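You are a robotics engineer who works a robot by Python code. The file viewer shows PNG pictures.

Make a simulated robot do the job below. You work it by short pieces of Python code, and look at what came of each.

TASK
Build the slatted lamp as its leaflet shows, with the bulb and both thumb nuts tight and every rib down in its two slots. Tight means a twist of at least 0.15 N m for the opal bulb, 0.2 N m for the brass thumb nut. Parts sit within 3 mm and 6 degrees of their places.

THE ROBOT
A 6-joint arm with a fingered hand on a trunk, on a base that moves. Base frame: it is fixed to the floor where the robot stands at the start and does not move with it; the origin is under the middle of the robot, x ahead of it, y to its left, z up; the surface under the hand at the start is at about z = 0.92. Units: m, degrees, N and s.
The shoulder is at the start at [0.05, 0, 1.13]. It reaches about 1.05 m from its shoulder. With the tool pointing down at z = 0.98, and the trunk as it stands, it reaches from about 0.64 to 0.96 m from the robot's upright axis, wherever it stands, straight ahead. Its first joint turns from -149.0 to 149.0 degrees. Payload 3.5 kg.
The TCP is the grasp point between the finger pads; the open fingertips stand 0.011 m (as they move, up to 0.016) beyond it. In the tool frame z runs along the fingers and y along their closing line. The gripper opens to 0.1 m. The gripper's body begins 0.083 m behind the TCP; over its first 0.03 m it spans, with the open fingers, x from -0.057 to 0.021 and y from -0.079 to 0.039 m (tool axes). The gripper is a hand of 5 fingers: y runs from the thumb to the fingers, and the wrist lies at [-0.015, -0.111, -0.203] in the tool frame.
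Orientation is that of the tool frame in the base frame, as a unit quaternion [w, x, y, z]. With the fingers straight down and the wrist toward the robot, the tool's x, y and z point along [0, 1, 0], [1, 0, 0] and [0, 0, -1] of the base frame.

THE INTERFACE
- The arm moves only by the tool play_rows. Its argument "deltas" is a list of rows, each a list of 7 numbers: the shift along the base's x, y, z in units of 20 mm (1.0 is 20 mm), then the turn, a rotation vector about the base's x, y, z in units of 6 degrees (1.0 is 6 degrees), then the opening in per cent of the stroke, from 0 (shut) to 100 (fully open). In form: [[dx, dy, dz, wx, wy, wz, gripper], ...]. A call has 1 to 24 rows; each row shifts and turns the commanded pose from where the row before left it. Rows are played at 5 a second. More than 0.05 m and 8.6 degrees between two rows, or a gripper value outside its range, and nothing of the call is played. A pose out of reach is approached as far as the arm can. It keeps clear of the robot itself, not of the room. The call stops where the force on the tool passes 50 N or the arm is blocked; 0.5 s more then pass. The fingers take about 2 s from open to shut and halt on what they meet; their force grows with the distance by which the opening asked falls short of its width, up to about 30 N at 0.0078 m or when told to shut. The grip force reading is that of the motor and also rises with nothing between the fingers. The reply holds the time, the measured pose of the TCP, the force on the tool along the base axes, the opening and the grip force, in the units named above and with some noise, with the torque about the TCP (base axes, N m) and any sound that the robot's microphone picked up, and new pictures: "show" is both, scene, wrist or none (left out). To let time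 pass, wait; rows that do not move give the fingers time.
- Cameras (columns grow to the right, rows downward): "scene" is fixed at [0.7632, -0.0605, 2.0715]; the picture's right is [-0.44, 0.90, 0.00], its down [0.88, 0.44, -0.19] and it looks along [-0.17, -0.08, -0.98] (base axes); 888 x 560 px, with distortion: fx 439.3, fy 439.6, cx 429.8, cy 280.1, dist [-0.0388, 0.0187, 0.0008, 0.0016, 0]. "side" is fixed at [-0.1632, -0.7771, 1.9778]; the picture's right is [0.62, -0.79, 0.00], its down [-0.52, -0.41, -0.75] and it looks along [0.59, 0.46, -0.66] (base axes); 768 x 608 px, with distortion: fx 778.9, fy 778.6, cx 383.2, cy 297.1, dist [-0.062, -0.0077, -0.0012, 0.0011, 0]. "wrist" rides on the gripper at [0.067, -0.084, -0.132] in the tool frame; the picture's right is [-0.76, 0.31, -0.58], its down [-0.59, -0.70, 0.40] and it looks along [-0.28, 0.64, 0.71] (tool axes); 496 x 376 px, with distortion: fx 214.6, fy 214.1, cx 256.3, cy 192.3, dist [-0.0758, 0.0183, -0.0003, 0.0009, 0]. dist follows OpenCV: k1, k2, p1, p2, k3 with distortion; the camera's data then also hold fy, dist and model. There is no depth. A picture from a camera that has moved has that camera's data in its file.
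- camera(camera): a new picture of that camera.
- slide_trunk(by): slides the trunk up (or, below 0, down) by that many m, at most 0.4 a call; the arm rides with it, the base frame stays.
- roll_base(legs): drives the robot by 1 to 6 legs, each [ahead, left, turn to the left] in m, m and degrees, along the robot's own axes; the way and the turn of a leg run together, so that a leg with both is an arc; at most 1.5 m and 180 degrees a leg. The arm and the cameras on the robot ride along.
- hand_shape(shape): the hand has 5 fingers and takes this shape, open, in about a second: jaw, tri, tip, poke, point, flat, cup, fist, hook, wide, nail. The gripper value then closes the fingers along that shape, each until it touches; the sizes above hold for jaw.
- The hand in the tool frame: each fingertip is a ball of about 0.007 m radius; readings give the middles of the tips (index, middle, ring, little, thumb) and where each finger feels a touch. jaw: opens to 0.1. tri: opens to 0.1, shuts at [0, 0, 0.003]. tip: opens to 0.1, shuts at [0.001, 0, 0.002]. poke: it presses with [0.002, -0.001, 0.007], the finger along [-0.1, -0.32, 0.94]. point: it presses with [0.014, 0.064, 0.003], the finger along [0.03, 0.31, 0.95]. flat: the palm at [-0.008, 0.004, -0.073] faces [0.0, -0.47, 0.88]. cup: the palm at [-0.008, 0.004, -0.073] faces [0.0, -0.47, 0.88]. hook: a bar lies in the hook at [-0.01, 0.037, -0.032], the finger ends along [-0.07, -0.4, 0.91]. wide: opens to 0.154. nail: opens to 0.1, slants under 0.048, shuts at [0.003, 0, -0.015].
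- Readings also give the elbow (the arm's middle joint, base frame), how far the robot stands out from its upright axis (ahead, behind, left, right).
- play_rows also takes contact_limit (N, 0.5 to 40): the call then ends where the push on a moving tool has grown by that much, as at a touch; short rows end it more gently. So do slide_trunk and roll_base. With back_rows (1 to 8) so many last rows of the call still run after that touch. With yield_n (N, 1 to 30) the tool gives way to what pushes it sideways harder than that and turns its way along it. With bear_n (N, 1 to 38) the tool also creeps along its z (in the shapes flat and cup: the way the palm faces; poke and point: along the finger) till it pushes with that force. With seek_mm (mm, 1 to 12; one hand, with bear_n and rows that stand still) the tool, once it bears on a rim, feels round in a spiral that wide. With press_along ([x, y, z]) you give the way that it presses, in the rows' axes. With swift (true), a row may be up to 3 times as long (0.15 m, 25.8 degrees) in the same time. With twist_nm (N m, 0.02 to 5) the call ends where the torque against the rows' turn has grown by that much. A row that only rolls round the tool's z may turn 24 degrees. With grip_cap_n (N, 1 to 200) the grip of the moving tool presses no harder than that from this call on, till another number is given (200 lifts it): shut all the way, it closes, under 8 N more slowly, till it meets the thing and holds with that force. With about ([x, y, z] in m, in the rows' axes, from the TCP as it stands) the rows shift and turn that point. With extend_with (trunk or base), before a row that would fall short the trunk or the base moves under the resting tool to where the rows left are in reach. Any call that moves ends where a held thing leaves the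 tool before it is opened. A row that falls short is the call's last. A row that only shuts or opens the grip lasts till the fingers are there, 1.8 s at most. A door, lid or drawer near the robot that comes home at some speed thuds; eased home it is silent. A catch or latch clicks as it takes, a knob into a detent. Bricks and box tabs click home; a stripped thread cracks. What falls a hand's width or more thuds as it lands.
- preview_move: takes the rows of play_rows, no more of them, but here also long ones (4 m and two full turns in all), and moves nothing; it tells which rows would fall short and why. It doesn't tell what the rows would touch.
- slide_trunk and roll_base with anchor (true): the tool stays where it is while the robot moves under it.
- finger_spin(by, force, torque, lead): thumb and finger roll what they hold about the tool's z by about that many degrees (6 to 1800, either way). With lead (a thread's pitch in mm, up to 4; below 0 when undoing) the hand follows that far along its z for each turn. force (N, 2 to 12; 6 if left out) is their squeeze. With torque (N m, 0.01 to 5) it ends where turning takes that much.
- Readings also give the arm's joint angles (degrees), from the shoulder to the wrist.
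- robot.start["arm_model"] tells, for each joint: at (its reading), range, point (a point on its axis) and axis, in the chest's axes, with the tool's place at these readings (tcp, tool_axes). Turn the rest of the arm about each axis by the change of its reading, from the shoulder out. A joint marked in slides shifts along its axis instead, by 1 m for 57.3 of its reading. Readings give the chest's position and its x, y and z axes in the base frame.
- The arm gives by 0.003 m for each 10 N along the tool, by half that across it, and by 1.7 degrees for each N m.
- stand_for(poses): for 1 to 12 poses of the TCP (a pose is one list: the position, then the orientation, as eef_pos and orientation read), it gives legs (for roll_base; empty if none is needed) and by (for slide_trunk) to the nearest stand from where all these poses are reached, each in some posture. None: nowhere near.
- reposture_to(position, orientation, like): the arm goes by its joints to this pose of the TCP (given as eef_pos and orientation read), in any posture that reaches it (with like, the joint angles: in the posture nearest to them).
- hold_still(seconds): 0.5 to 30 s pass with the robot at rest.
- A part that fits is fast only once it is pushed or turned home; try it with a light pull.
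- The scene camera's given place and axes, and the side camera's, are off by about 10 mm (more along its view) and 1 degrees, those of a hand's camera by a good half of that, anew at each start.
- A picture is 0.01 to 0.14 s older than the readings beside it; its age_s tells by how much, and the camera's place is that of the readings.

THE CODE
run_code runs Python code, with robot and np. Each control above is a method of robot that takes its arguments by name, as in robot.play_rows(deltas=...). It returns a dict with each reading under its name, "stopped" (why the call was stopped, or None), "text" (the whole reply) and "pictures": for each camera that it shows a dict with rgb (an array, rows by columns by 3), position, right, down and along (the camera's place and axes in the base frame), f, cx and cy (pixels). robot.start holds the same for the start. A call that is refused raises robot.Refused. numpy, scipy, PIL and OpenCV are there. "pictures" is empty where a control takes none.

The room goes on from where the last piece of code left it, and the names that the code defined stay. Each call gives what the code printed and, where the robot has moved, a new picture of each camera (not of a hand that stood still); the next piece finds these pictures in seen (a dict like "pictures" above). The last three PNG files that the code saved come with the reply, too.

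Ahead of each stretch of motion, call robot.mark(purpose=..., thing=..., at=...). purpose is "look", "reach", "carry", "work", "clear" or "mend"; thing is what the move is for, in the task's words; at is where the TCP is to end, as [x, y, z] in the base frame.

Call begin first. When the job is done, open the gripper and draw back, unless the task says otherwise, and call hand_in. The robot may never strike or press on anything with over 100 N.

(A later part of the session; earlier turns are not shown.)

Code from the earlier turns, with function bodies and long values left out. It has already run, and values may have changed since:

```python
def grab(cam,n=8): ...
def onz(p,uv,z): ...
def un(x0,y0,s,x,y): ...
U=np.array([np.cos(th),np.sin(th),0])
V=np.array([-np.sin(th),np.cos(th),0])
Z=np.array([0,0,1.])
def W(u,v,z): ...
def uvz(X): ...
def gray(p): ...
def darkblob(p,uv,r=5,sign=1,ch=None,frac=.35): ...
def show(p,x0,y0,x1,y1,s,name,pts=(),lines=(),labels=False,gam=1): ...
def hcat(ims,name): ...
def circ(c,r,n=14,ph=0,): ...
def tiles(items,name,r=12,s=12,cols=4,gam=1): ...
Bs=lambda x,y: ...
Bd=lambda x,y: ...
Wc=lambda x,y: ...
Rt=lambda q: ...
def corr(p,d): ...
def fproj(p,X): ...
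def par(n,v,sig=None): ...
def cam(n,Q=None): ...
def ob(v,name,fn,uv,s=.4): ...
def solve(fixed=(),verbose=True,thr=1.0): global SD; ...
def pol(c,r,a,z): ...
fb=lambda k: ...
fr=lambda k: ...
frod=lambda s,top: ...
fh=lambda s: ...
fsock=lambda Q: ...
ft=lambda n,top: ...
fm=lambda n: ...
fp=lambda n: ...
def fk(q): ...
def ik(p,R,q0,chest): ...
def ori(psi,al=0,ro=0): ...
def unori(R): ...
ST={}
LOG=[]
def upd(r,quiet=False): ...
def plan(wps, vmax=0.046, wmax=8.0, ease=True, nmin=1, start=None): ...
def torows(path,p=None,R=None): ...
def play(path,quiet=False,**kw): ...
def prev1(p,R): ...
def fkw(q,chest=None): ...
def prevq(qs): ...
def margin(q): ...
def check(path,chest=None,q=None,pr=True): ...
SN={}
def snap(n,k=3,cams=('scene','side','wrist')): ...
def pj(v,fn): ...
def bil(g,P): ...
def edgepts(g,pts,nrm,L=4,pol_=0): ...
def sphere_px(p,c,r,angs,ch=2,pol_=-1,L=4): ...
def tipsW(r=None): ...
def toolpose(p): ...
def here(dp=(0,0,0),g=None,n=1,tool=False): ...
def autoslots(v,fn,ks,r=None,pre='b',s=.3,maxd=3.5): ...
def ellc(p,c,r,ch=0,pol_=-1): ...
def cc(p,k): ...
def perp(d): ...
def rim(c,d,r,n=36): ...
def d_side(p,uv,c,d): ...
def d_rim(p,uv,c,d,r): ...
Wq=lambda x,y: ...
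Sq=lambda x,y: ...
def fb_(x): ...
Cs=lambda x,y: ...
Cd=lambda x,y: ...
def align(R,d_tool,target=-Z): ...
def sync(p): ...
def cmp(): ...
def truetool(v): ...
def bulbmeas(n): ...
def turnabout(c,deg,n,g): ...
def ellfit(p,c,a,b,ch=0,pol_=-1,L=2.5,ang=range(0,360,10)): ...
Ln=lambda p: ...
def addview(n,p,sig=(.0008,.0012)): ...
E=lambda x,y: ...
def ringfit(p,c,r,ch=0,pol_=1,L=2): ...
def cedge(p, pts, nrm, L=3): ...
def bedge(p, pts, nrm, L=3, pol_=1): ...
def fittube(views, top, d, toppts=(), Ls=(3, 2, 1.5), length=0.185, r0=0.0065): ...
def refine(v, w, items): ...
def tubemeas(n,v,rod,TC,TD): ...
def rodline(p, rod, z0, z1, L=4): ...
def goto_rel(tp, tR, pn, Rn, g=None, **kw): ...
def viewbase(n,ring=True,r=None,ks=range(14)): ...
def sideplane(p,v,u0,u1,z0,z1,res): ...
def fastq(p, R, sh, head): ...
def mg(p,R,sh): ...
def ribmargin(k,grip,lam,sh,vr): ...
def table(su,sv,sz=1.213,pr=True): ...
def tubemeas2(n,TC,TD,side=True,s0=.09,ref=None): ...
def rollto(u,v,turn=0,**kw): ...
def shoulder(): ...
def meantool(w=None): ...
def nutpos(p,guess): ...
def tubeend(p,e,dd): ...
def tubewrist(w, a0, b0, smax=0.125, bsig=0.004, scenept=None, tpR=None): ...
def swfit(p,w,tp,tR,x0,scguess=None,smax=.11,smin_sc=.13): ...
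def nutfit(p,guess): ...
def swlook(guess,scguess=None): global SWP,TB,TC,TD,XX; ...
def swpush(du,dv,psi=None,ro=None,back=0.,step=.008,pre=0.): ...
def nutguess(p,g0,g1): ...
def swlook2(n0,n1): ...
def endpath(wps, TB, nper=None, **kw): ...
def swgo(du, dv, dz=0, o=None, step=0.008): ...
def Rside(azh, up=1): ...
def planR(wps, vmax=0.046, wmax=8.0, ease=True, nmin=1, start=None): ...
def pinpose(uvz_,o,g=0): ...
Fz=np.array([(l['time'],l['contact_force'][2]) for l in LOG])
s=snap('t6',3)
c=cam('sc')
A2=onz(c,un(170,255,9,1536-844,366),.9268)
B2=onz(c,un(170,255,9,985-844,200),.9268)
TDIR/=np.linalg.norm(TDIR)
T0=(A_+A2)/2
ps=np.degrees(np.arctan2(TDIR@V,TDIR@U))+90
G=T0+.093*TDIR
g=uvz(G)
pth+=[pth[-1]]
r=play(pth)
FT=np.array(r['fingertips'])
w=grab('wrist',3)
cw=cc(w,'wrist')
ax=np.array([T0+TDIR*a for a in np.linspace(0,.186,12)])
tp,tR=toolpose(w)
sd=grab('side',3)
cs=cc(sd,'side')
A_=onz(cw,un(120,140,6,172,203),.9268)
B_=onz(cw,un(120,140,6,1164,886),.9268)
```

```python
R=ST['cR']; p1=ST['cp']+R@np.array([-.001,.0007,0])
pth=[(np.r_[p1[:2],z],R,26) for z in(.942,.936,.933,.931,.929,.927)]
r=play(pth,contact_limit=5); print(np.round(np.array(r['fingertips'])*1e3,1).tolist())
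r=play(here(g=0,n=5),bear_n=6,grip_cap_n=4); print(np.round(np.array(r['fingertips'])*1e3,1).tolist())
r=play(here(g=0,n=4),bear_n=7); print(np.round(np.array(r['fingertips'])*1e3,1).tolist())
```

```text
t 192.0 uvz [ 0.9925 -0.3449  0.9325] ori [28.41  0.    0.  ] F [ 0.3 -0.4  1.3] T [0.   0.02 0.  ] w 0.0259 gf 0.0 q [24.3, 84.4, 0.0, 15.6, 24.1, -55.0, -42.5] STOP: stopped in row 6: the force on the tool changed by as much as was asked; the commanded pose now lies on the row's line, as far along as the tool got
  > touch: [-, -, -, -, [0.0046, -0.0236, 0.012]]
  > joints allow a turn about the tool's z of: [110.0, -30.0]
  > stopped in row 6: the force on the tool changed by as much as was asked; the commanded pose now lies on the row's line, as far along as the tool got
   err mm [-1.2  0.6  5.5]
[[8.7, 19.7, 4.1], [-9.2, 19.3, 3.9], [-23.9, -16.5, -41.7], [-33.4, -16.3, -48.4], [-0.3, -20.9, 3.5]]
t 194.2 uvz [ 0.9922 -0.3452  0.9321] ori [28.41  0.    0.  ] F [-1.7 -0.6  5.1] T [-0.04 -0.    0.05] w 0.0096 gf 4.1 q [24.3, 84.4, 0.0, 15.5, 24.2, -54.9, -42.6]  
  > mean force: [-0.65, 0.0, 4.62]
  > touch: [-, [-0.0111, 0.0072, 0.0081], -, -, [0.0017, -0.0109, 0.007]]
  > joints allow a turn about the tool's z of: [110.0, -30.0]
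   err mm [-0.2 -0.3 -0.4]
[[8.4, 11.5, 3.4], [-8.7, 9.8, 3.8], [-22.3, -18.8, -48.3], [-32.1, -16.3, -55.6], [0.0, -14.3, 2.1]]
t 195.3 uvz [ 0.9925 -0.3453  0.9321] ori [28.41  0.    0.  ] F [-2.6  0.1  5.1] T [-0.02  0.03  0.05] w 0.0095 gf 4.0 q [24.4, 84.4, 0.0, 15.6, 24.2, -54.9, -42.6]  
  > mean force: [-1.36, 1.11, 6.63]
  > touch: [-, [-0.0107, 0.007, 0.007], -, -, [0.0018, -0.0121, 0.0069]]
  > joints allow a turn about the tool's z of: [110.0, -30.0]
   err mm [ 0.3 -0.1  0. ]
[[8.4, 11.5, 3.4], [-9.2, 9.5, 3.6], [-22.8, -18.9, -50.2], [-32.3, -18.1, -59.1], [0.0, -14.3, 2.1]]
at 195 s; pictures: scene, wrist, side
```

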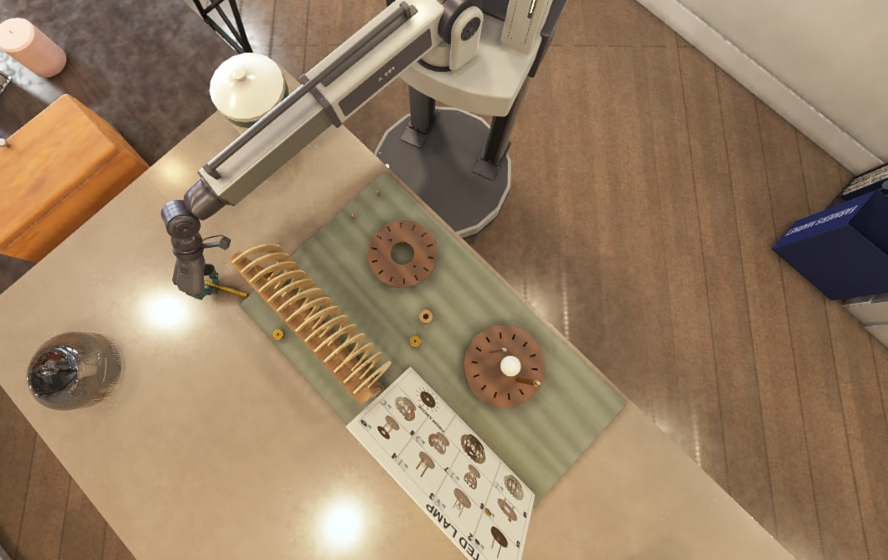

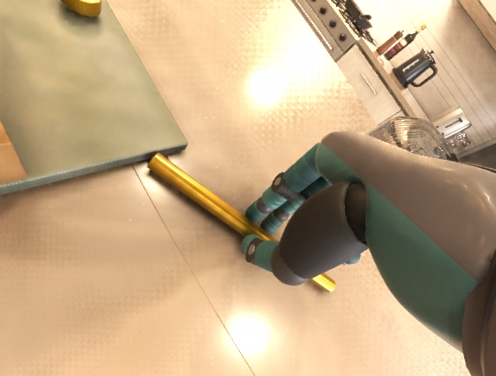

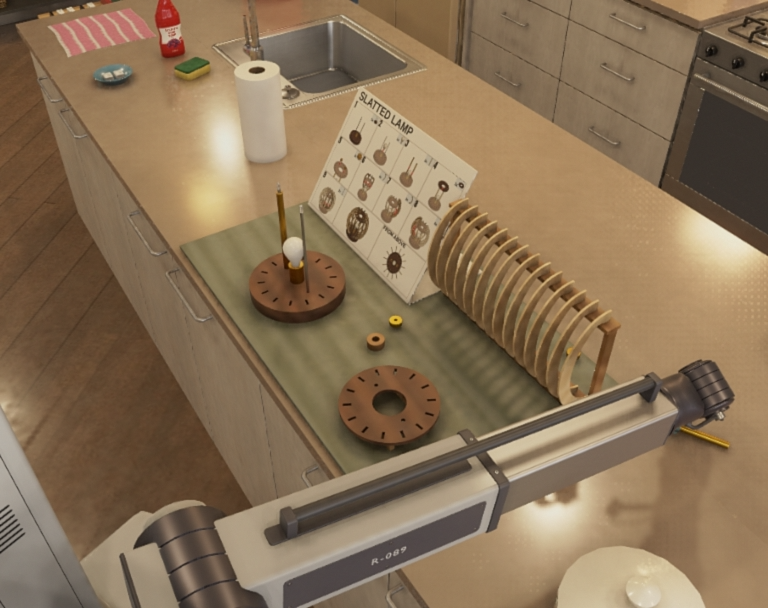

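```python
r=play(here(g=0,n=4),bear_n=6,grip_cap_n=15); print(np.round(np.array(r['fingertips'])*1e3,1).tolist())
ST['cp']=ST['p'].copy()
r=play([(ST['cp']+Z*a,ST['cR'],0) for a in(.002,.007,.013)]); print(np.round(np.array(r['fingertips'])*1e3,1).tolist())
w=grab('wrist',2); cw=cc(w,'wrist'); tp,tR=toolpose(w)
ax=np.array([tp+tR@np.array([a,0,.004]) for a in np.linspace(.093,-.093,12)])
show(w,130,130,370,320,5,'a.png',[],[fproj(cw,ax)]);
```

```text
t 196.3 uvz [ 0.9926 -0.3454  0.9319] ori [28.41  0.09  0.07] F [-0.4 -0.   5.9] T [0.01 0.01 0.05] w 0.008 gf 15.4 q [24.4, 84.4, 0.0, 15.5, 24.2, -54.8, -42.6]  
  > mean force: [-0.06, 0.24, 6.16]
  > touch: [[0.0079, 0.0051, 0.0036], [-0.0102, 0.0047, 0.0052], -, -, [0.0002, -0.0079, 0.0042]]
  > joints allow a turn about the tool's z of: [110.0, -30.0]
   err mm [ 0.1 -0.1 -0.2]
[[8.3, 10.0, 3.1], [-9.5, 9.1, 3.1], [-23.0, -19.1, -55.5], [-31.3, -17.2, -61.8], [0.3, -12.0, 2.0]]
t 197.7 uvz [ 0.9933 -0.3447  0.9411] ori [28.41  0.    0.  ] F [-0.1 -0.8  1.1] T [-0.05 -0.02 -0.01] w 0.0012 gf 0.1 q [24.4, 85.2, 0.0, 15.5, 24.0, -55.6, -42.2] STOP: stopped in row 3: the held thing left the tool; the commanded pose is now the measured one
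  > joints allow a turn about the tool's z of: [110.0, -30.0]
  > stopped in row 3: the held thing left the tool; the commanded pose is now the measured one
   err mm [ 0.7  0.7 -3.8]
[[8.9, 5.5, 0.6], [-8.5, 3.5, 4.3], [-23.0, -17.1, -40.4], [-33.1, -15.6, -49.0], [0.3, -4.9, 3.8]]
at 198 s; pictures: scene, wrist, side, a.png
```

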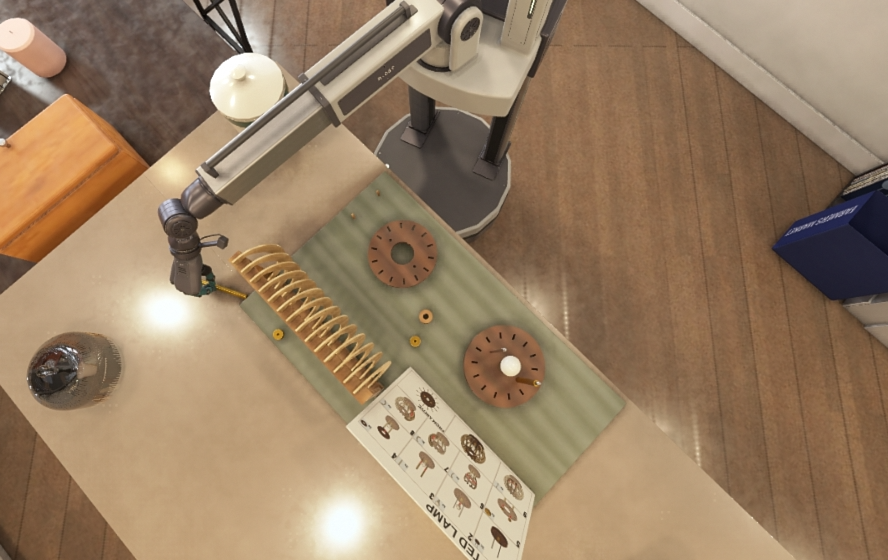

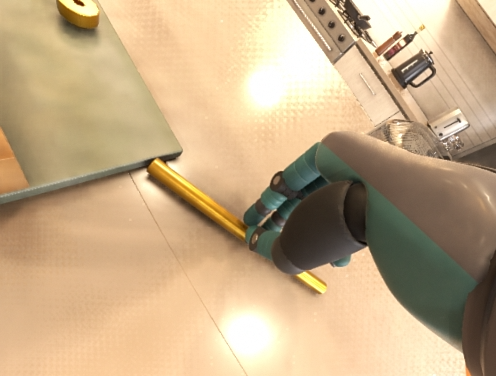

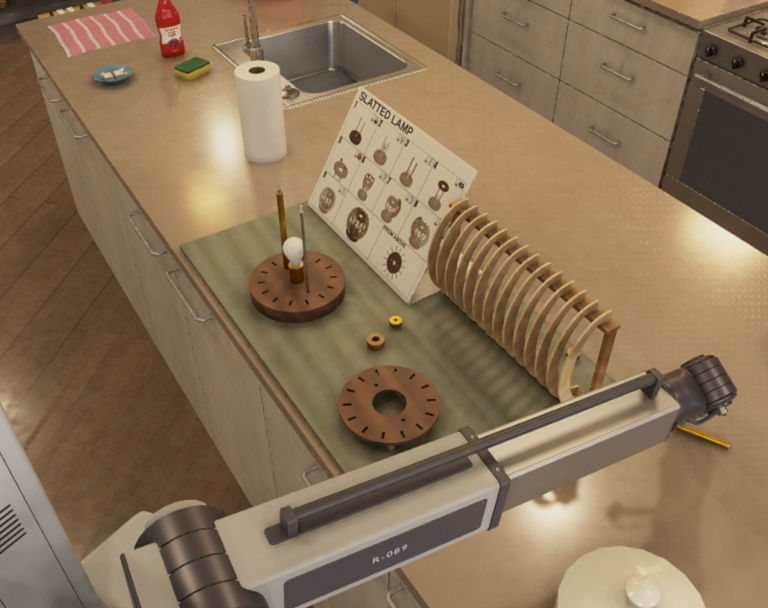

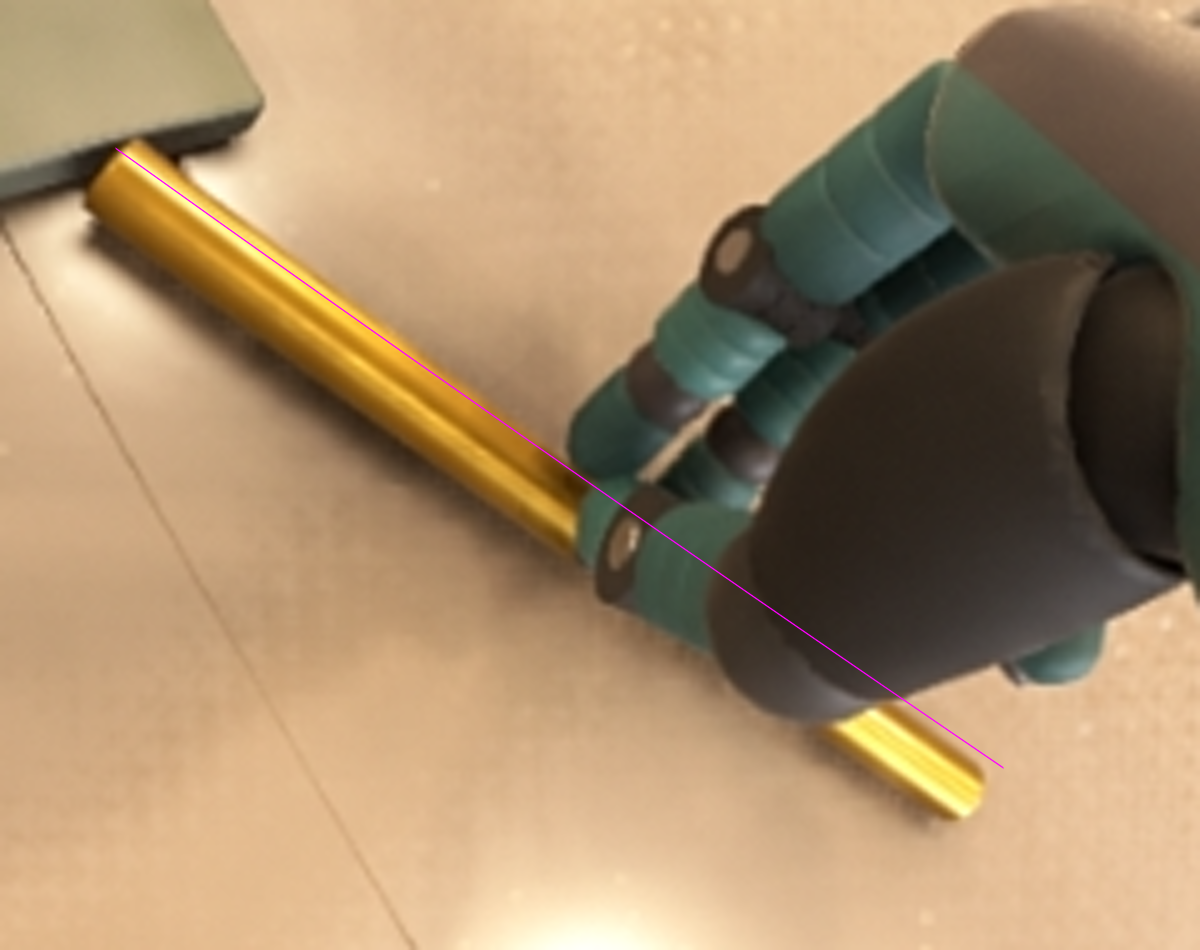

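```python
A_=onz(cw,un(130,130,5,110,172),.9268); B_=onz(cw,un(130,130,5,973,798),.9268); print(uvz(A_),uvz(B_),np.linalg.norm(A_-B_))
TDIR=(B_-A_)/np.linalg.norm(B_-A_); T0=(A_+B_)/2-.0935*TDIR; ps=np.degrees(np.arctan2(TDIR@V,TDIR@U))+90; print(ps)
robot.mark(purpose='mend',thing='tube',at=(T0+.08*TDIR).tolist())
play([(ST['cp']+Z*.008,ST['cR'],10)],quiet=True)
upd(robot.hand_shape(shape='nail'),True); ST['g']=100
R=ori(ps,0,0); tgt=T0+.080*TDIR+Z*.006-R@np.array([.0028,-.0005,-.014]); print(uvz(tgt))
hov=tgt+Z*.018
pth=[(ST['cp']+(hov-ST['cp'])*a,R,g_) for a,g_ in((.3,60),(.6,35),(.85,24),(1,24),(1,24))]
r=play(pth); print(np.round(np.array(r['fingertips'])*1e3,1).tolist())
w=grab('wrist',2); cw=cc(w,'wrist'); ax=np.array([T0+TDIR*a for a in np.linspace(0,.187,12)]); tp,tR=toolpose(w)
show(w,130,130,370,320,4,'a.png',[],[fproj(cw,ax)]);
```

```text
[ 0.9524 -0.261   0.9268] [ 1.0381 -0.4323  0.9268] 0.1914747091936741
26.587397384268
[ 0.9909 -0.3369  0.9188]
t 200.8 uvz [ 0.9913 -0.3365  0.9375] ori [26.7  0.   0. ] F [-0.3  0.1 -0.5] T [-0.01  0.02  0.03] w 0.0316 gf 0.1 q [23.6, 84.7, 0.0, 15.2, 22.8, -54.2, -39.6]  
  > joints allow a turn about the tool's z of: [110.0, -40.0]
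   err mm [0.4 0.3 0.7]
[[1.8, 21.7, -13.9], [-8.8, -11.6, -32.4], [-23.0, -17.1, -40.4], [-33.1, -15.6, -49.0], [1.7, -21.9, -15.2]]
at 201 s; pictures: scene, wrist, side, a.png
```

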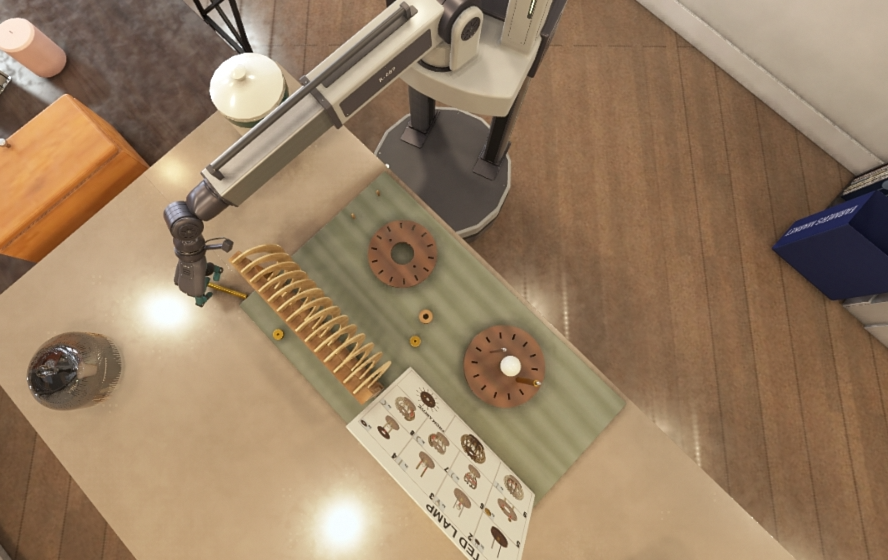

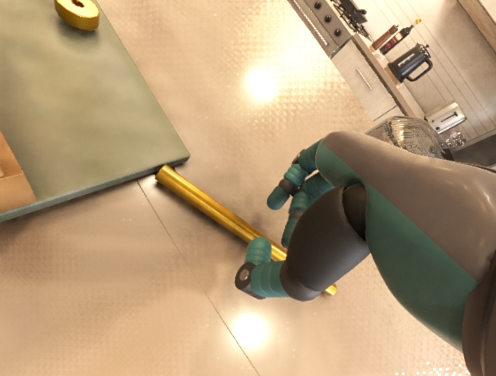

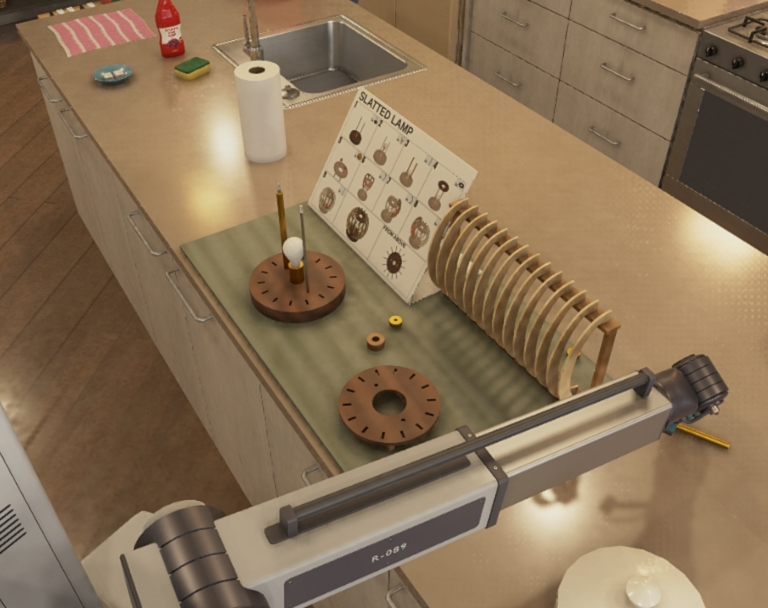

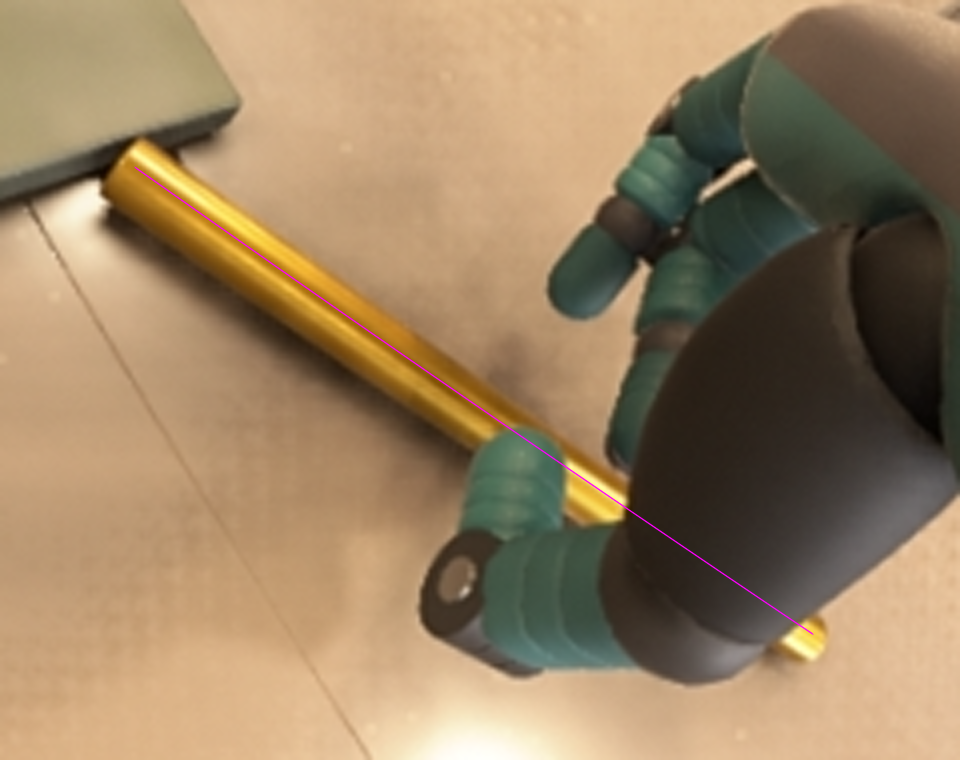

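```python
R=ori(ps,1.5,0); tgt=T0+.080*TDIR+Z*.004-R@np.array([.0028,0,-.014])
play(planR([(tgt,R,23)],vmax=.011),quiet=True)
r=play(here(n=7),bear_n=4,quiet=True); print(r['touch'] if 'touch' in r else '',uvz(ST['p']))
r=play(here(g=0,n=5),bear_n=4,grip_cap_n=5); print(np.round(np.array(r['fingertips'])*1e3,1).tolist())
```

```text
[[0.006, 0.018, -0.006], None, None, None, [-0.0013, -0.0213, -0.0063]] [ 0.9911 -0.3361  0.9138]
t 205.3 uvz [ 0.9906 -0.338   0.9134] ori [26.71  1.55  0.14] F [-1.  -0.9  2.4] T [ 0.03 -0.02  0.  ] w 0.007 gf 4.9 q [23.8, 82.6, 0.0, 15.1, 24.8, -51.2, -41.7]  
  > mean force: [0.08, -0.22, 2.83]
  > touch: [[0.0051, 0.0044, -0.0141], -, -, -, [0.0029, -0.008, -0.0152]]
  > joints allow a turn about the tool's z of: [110.0, -40.0]
   err mm [-0.5 -1.9 -0.4]
[[4.9, 10.1, -16.5], [-7.8, -14.8, -37.9], [-22.9, -17.6, -46.2], [-32.2, -17.3, -53.8], [3.7, -12.5, -16.3]]
at 205 s; pictures: scene, wrist, side
```

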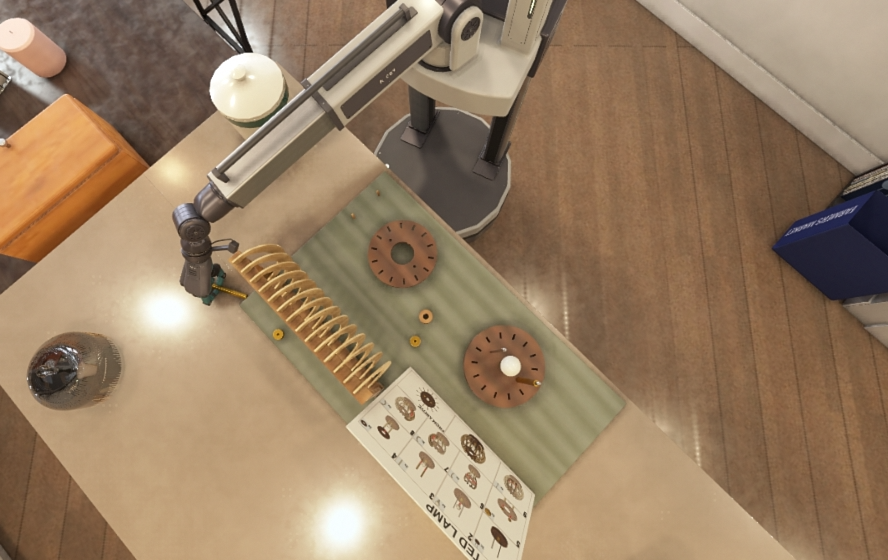

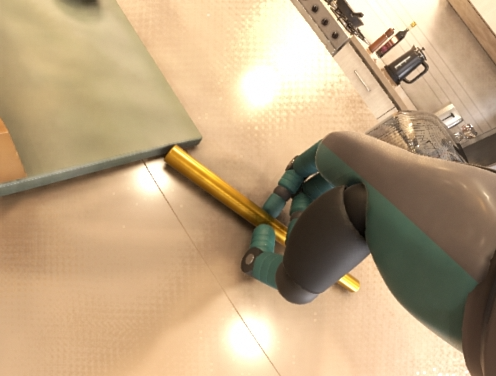

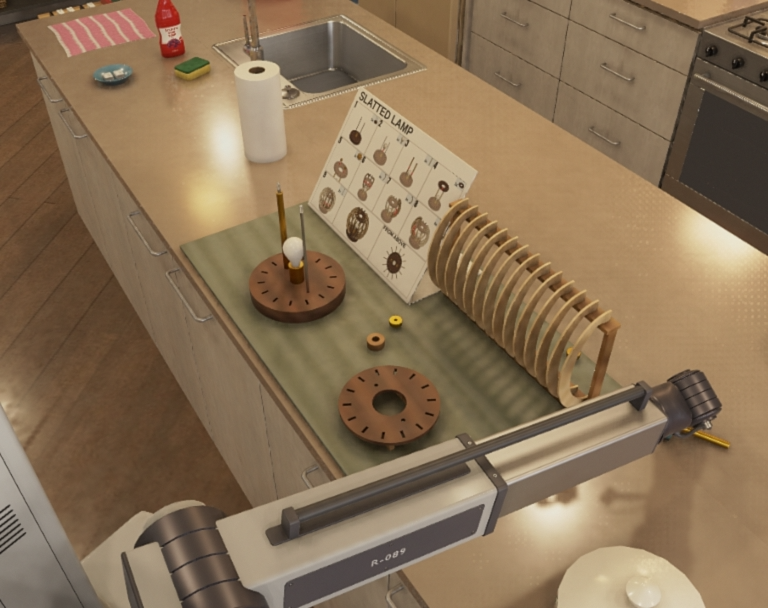

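```python
r=play(here(g=0,n=5),bear_n=8); print(np.round(np.array(r['fingertips'])*1e3,1).tolist())
```

```text
t 206.5 uvz [ 0.9908 -0.3376  0.913 ] ori [26.71  1.71  0.13] F [-0.3 -1.4  8.8] T [ 0.01  0.01 -0.05] w 0.0078 gf 5.0 q [23.8, 82.5, 0.0, 15.2, 24.9, -51.0, -41.7]  
  > mean force: [-1.38, -0.15, 6.77]
  > touch: [[0.0049, 0.0052, -0.0132], -, -, -, [0.0025, -0.0101, -0.0129]]
  > joints allow a turn about the tool's z of: [110.0, -40.0]
   err mm [ 0.2  0.4 -0.4]
[[3.6, 9.7, -16.0], [-8.1, -15.2, -45.3], [-23.0, -18.7, -53.8], [-31.2, -17.1, -60.0], [3.7, -12.5, -16.3]]
at 207 s; pictures: scene, wrist, side
```

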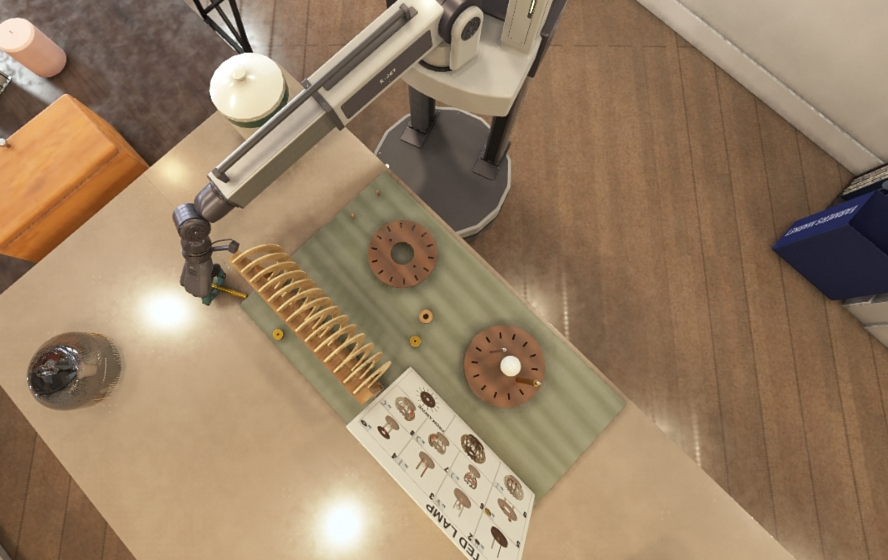

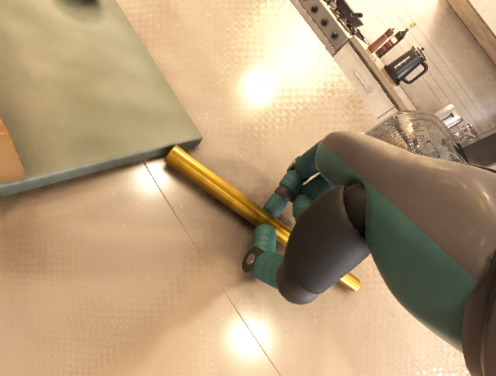

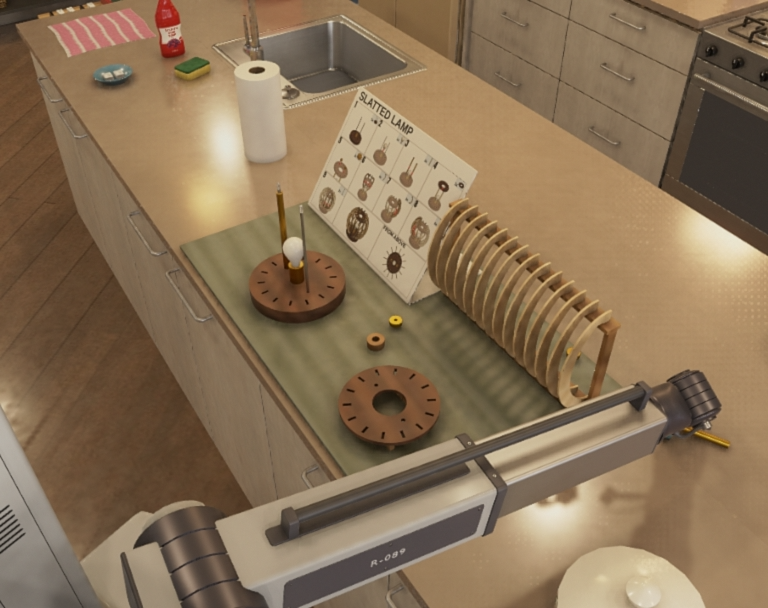

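```python
c0=ST['cp'].copy(); R=ST['cR']; d=-TDIR
pth=[(c0+Z*.007,R,0),(c0+Z*.0145,R,0),(c0+Z*.0155+d*.008,R,0),(c0+Z*.0155+d*.019,R,0),(c0+Z*.012+d*.025,R,0)]
r=play(pth); print(np.round(np.array(r['fingertips'])*1e3,1).tolist())
```

```text
t 207.9 uvz [ 0.9785 -0.3139  0.9207] ori [26.71  1.55  0.14] F [ 0.1  0.3 -0.8] T [-0.01 -0.01 -0.05] w 0.0072 gf 4.5 q [22.1, 83.1, 0.0, 14.3, 23.5, -50.9, -39.4]  
  > touch: [[0.0036, 0.0051, -0.0149], -, -, -, [0.0031, -0.0068, -0.0143]]
  > joints allow a turn about the tool's z of: [110.0, -50.0]
   err mm [-1.1  1.3 -4.3]
[[4.1, 9.7, -15.1], [-8.1, -15.2, -45.3], [-23.0, -18.7, -53.8], [-31.7, -17.5, -61.2], [1.8, -12.2, -16.0]]
at 208 s; pictures: scene, wrist, side
```

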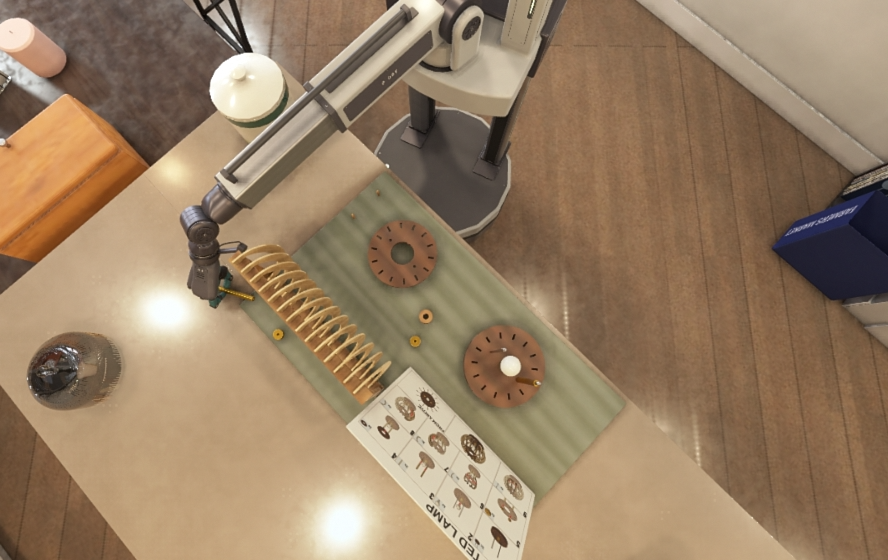

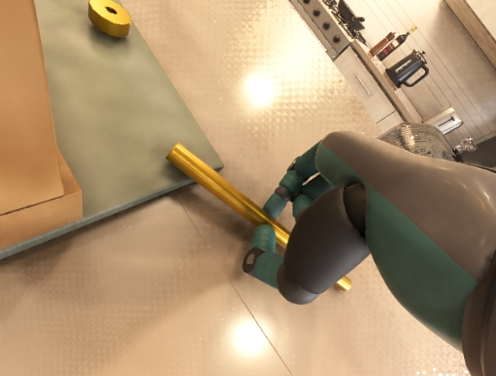

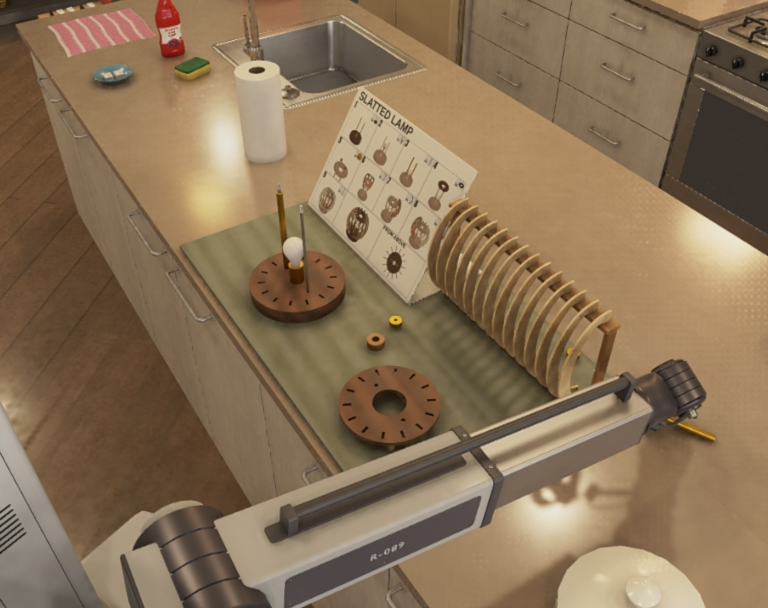

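```python
ST['cp']=ST['cp']-Z*.004   # the robot's own aim lies 4 mm lower than my record
c0=ST['cp'].copy(); R=ST['cR']
r=play([(c0-Z*.002,R,0),(c0-Z*.002,R,24),(c0+Z*.012+TDIR*.004,R,26),(c0+Z*.030+TDIR*.013,ori(ps,0,0),26)])
upd(robot.hand_shape(shape='tri'),True); ST['g']=100
w=grab('wrist',3); cw=cc(w,'wrist'); tp,tR=toolpose(w); sd=grab('side',3); p=grab('scene',3); SN['t8']={'wrist':w,'side':sd,'scene':p}
hcat([show(w,130,130,370,320,4,None),show(sd,670,400,740,460,10,None)],'a.png')
```

```text
t 210.2 uvz [ 0.985  -0.3278  0.9508] ori [26.7  -0.41 -0.05] F [-0.8  0.4  0. ] T [ 0.01 -0.01 -0.03] w 0.0253 gf 0.1 q [22.7, 85.9, 0.0, 14.9, 21.5, -55.1, -37.9]  
  > joints allow a turn about the tool's z of: [110.0, -40.0]
   err mm [-0.5 -0.9 -0.2]
at 211 s; pictures: scene, wrist, side, a.png
```

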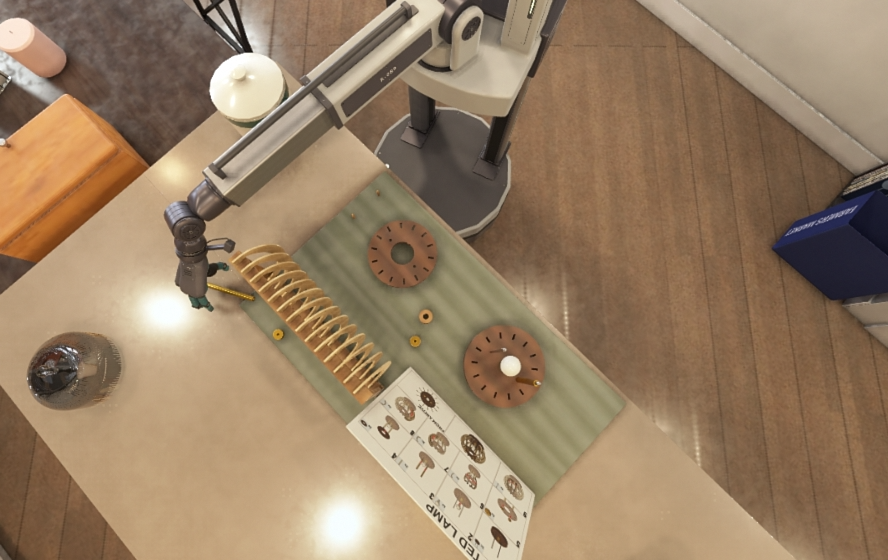

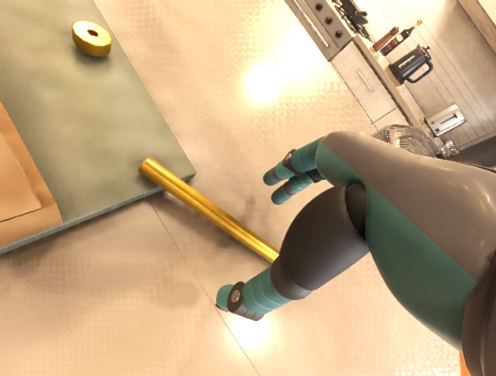

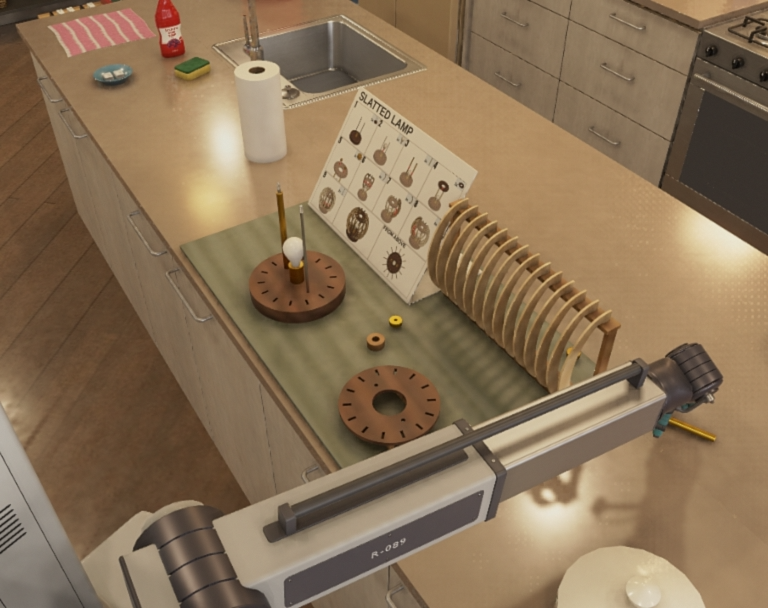

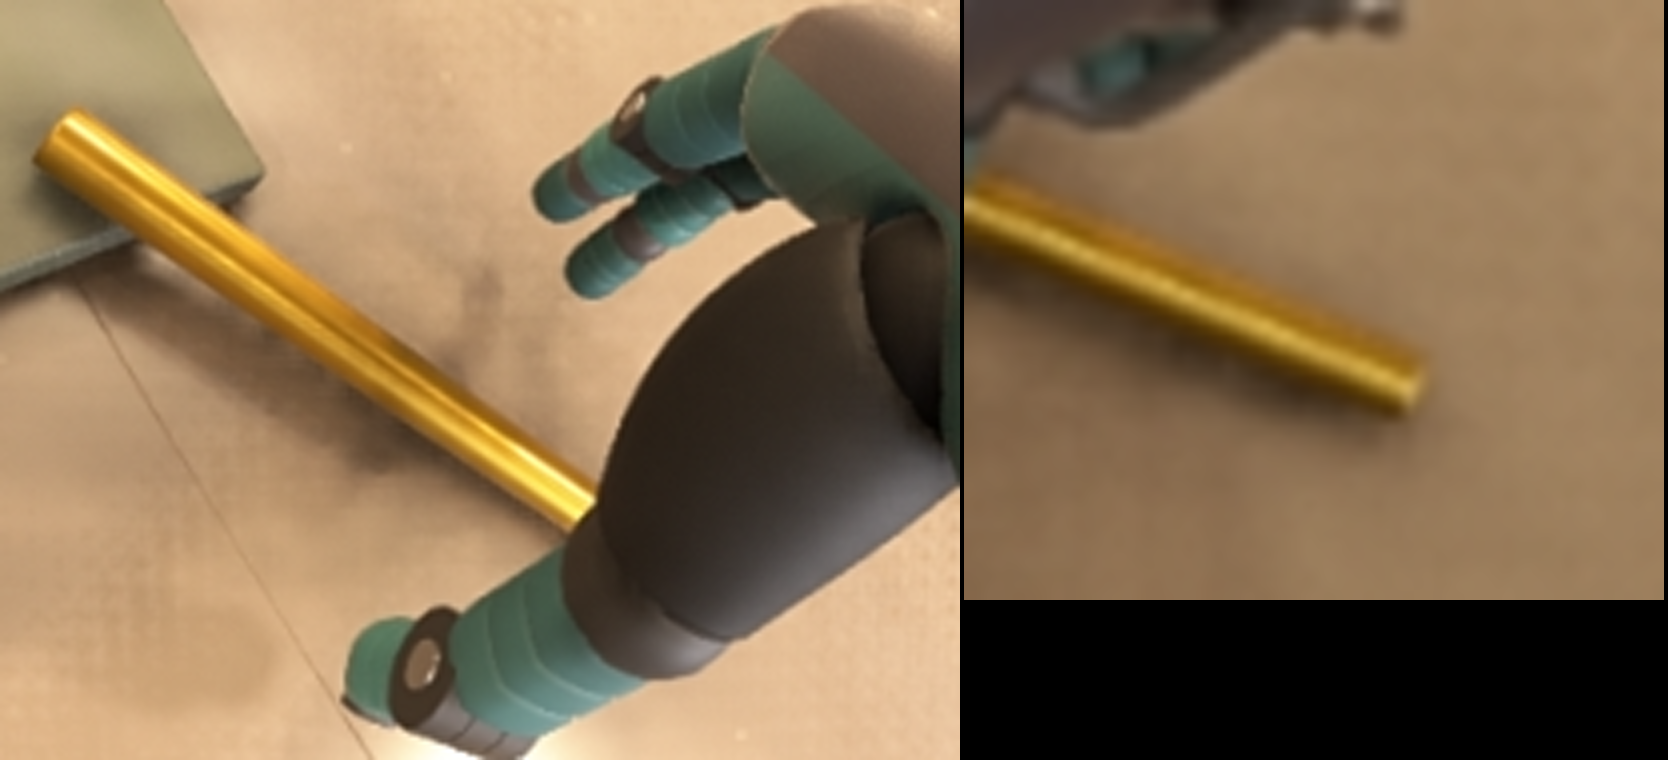

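```python
A_=onz(cw,un(130,130,4,56,136),.9386); B_=onz(cw,un(130,130,4,585,512),.9305); F_=onz(cc(sd,'side'),un(670,400,10,1418-964,385),.9268)
print(uvz(A_),uvz(B_),uvz(F_),np.linalg.norm(A_-B_),np.linalg.norm(A_-F_))
TDIR=(B_-A_)/np.linalg.norm(B_-A_); ps=np.degrees(np.arctan2(TDIR@V,TDIR@U))+90; G=A_+.0925*TDIR; print(ps,uvz(G),uvz(tp),uvz(ST['p']))
R=ori(ps,0,3.6); p1=G+R[:,1]*.001
robot.mark(purpose='mend',thing='tube',at=G.tolist())
pth=[(np.r_[p1[:2],z],R,g_) for z,g_ in((.950,65),(.949,40),(.948,28),(.947,26),(.943,26))]
play(pth,quiet=True)
r=play([(np.r_[p1[:2],z],R,26) for z in(.937,.934,.932,.930,.928)],contact_limit=2.5); print(np.round(np.array(r['fingertips'])*1e3,1).tolist(),uvz(ST['p']))
```

```text
[ 0.9392 -0.2409  0.9386] [ 1.0013 -0.3593  0.9305] [ 1.0275 -0.4036  0.9268] 0.13390584577160197 0.1854849443997922
27.67647234208657 [ 0.9821 -0.3227  0.933 ] [ 0.9848 -0.3262  0.9506] [ 0.9849 -0.3278  0.9508]
t 214.2 uvz [ 0.9835 -0.323   0.9335] ori [27.59 -0.14  3.5 ] F [0.6 1.  3.2] T [ 0.   -0.06  0.  ] w 0.027 gf 0.1 q [23.3, 84.4, 0.0, 15.2, 25.7, -56.0, -39.8] STOP: stopped in row 5: the force on the tool changed by as much as was asked; the commanded pose now lies on the row's line, as far along as the tool got
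  > touch: [-, [-0.0125, 0.021, 0.0117], -, -, -]
  > joints allow a turn about the tool's z of: [110.0, -40.0]
  > stopped in row 5: the force on the tool changed by as much as was asked; the commanded pose now lies on the row's line, as far along as the tool got
   err mm [ 0.6 -0.8  5.5]
[[9.0, 20.5, 4.7], [-9.8, 19.7, 3.3], [-22.9, -17.4, -41.4], [-32.3, -16.7, -48.9], [0.0, -20.7, 2.7]] [ 0.9835 -0.323   0.9335]
at 214 s; pictures: scene, wrist, side
```

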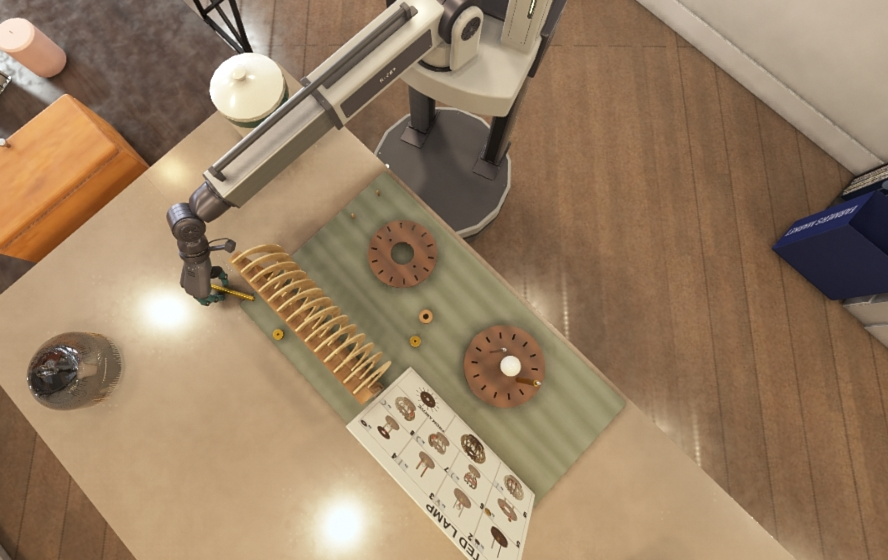

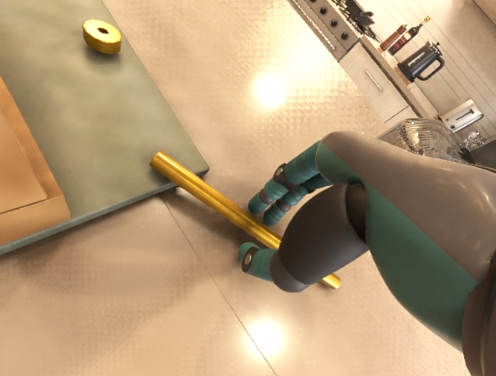

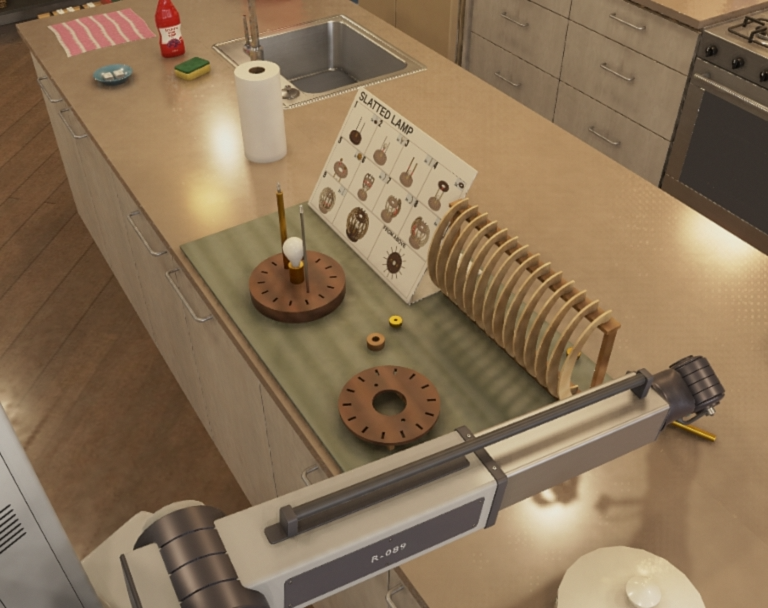

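```python
r=play(here((0,0,.0012),g=26,n=1)+[(ST['cp']+Z*.0012,ST['cR'],0)]*4,grip_cap_n=10); print(np.round(np.array(r['fingertips'])*1e3,1).tolist())
r=play([(ST['cp']+Z*a,ST['cR'],0) for a in(.004,.012,.020)]); print(np.round(np.array(r['fingertips'])*1e3,1).tolist())
w=grab('wrist',2); cw=cc(w,'wrist'); tp,tR=toolpose(w)
ax=np.array([tp+tR@np.array([a,0,.001]) for a in np.linspace(.093,-.093,12)])
show(w,130,130,370,320,5,'a.png',[],[fproj(cw,ax)]);
```

```text
t 216.2 uvz [ 0.9821 -0.3218  0.934 ] ori [27.59 -0.14  3.5 ] F [1.4 0.3 1.5] T [ 0.02 -0.05  0.01] w 0.0078 gf 9.5 q [23.3, 84.4, 0.0, 15.2, 25.6, -56.1, -39.8]  
  > mean force: [0.64, -0.4, 1.94]
  > touch: [[0.0072, 0.0078, 0.0023], [-0.0085, 0.0058, 0.0058], -, -, [0.0002, -0.0067, 0.0031]]
  > joints allow a turn about the tool's z of: [110.0, -40.0]
   err mm [-1.5  1.2 -0.7]
[[8.6, 11.7, 3.0], [-7.7, 9.8, 4.9], [-23.5, -18.4, -47.8], [-31.1, -17.0, -55.9], [1.2, -12.6, 2.9]]
t 217.3 uvz [ 0.9839 -0.3223  0.9523] ori [27.51 -0.3   3.68] F [ 0.2 -0.3 -0.8] T [ 0.01  0.01 -0.01] w 0.0071 gf 9.9 q [23.3, 85.9, 0.0, 15.2, 25.2, -57.5, -38.9]  
  > touch: [[0.0097, 0.0067, 0.0023], [-0.0076, 0.0037, 0.0054], -, -, [0.0002, -0.0066, 0.0033]]
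  > joints allow a turn about the tool's z of: [110.0, -40.0]
   err mm [ 0.4  0.7 -2.4]
[[8.6, 11.7, 3.0], [-9.5, 8.3, 5.2], [-23.1, -19.9, -53.6], [-31.8, -17.2, -61.8], [1.2, -12.6, 2.9]]
at 217 s; pictures: scene, wrist, side, a.png
```

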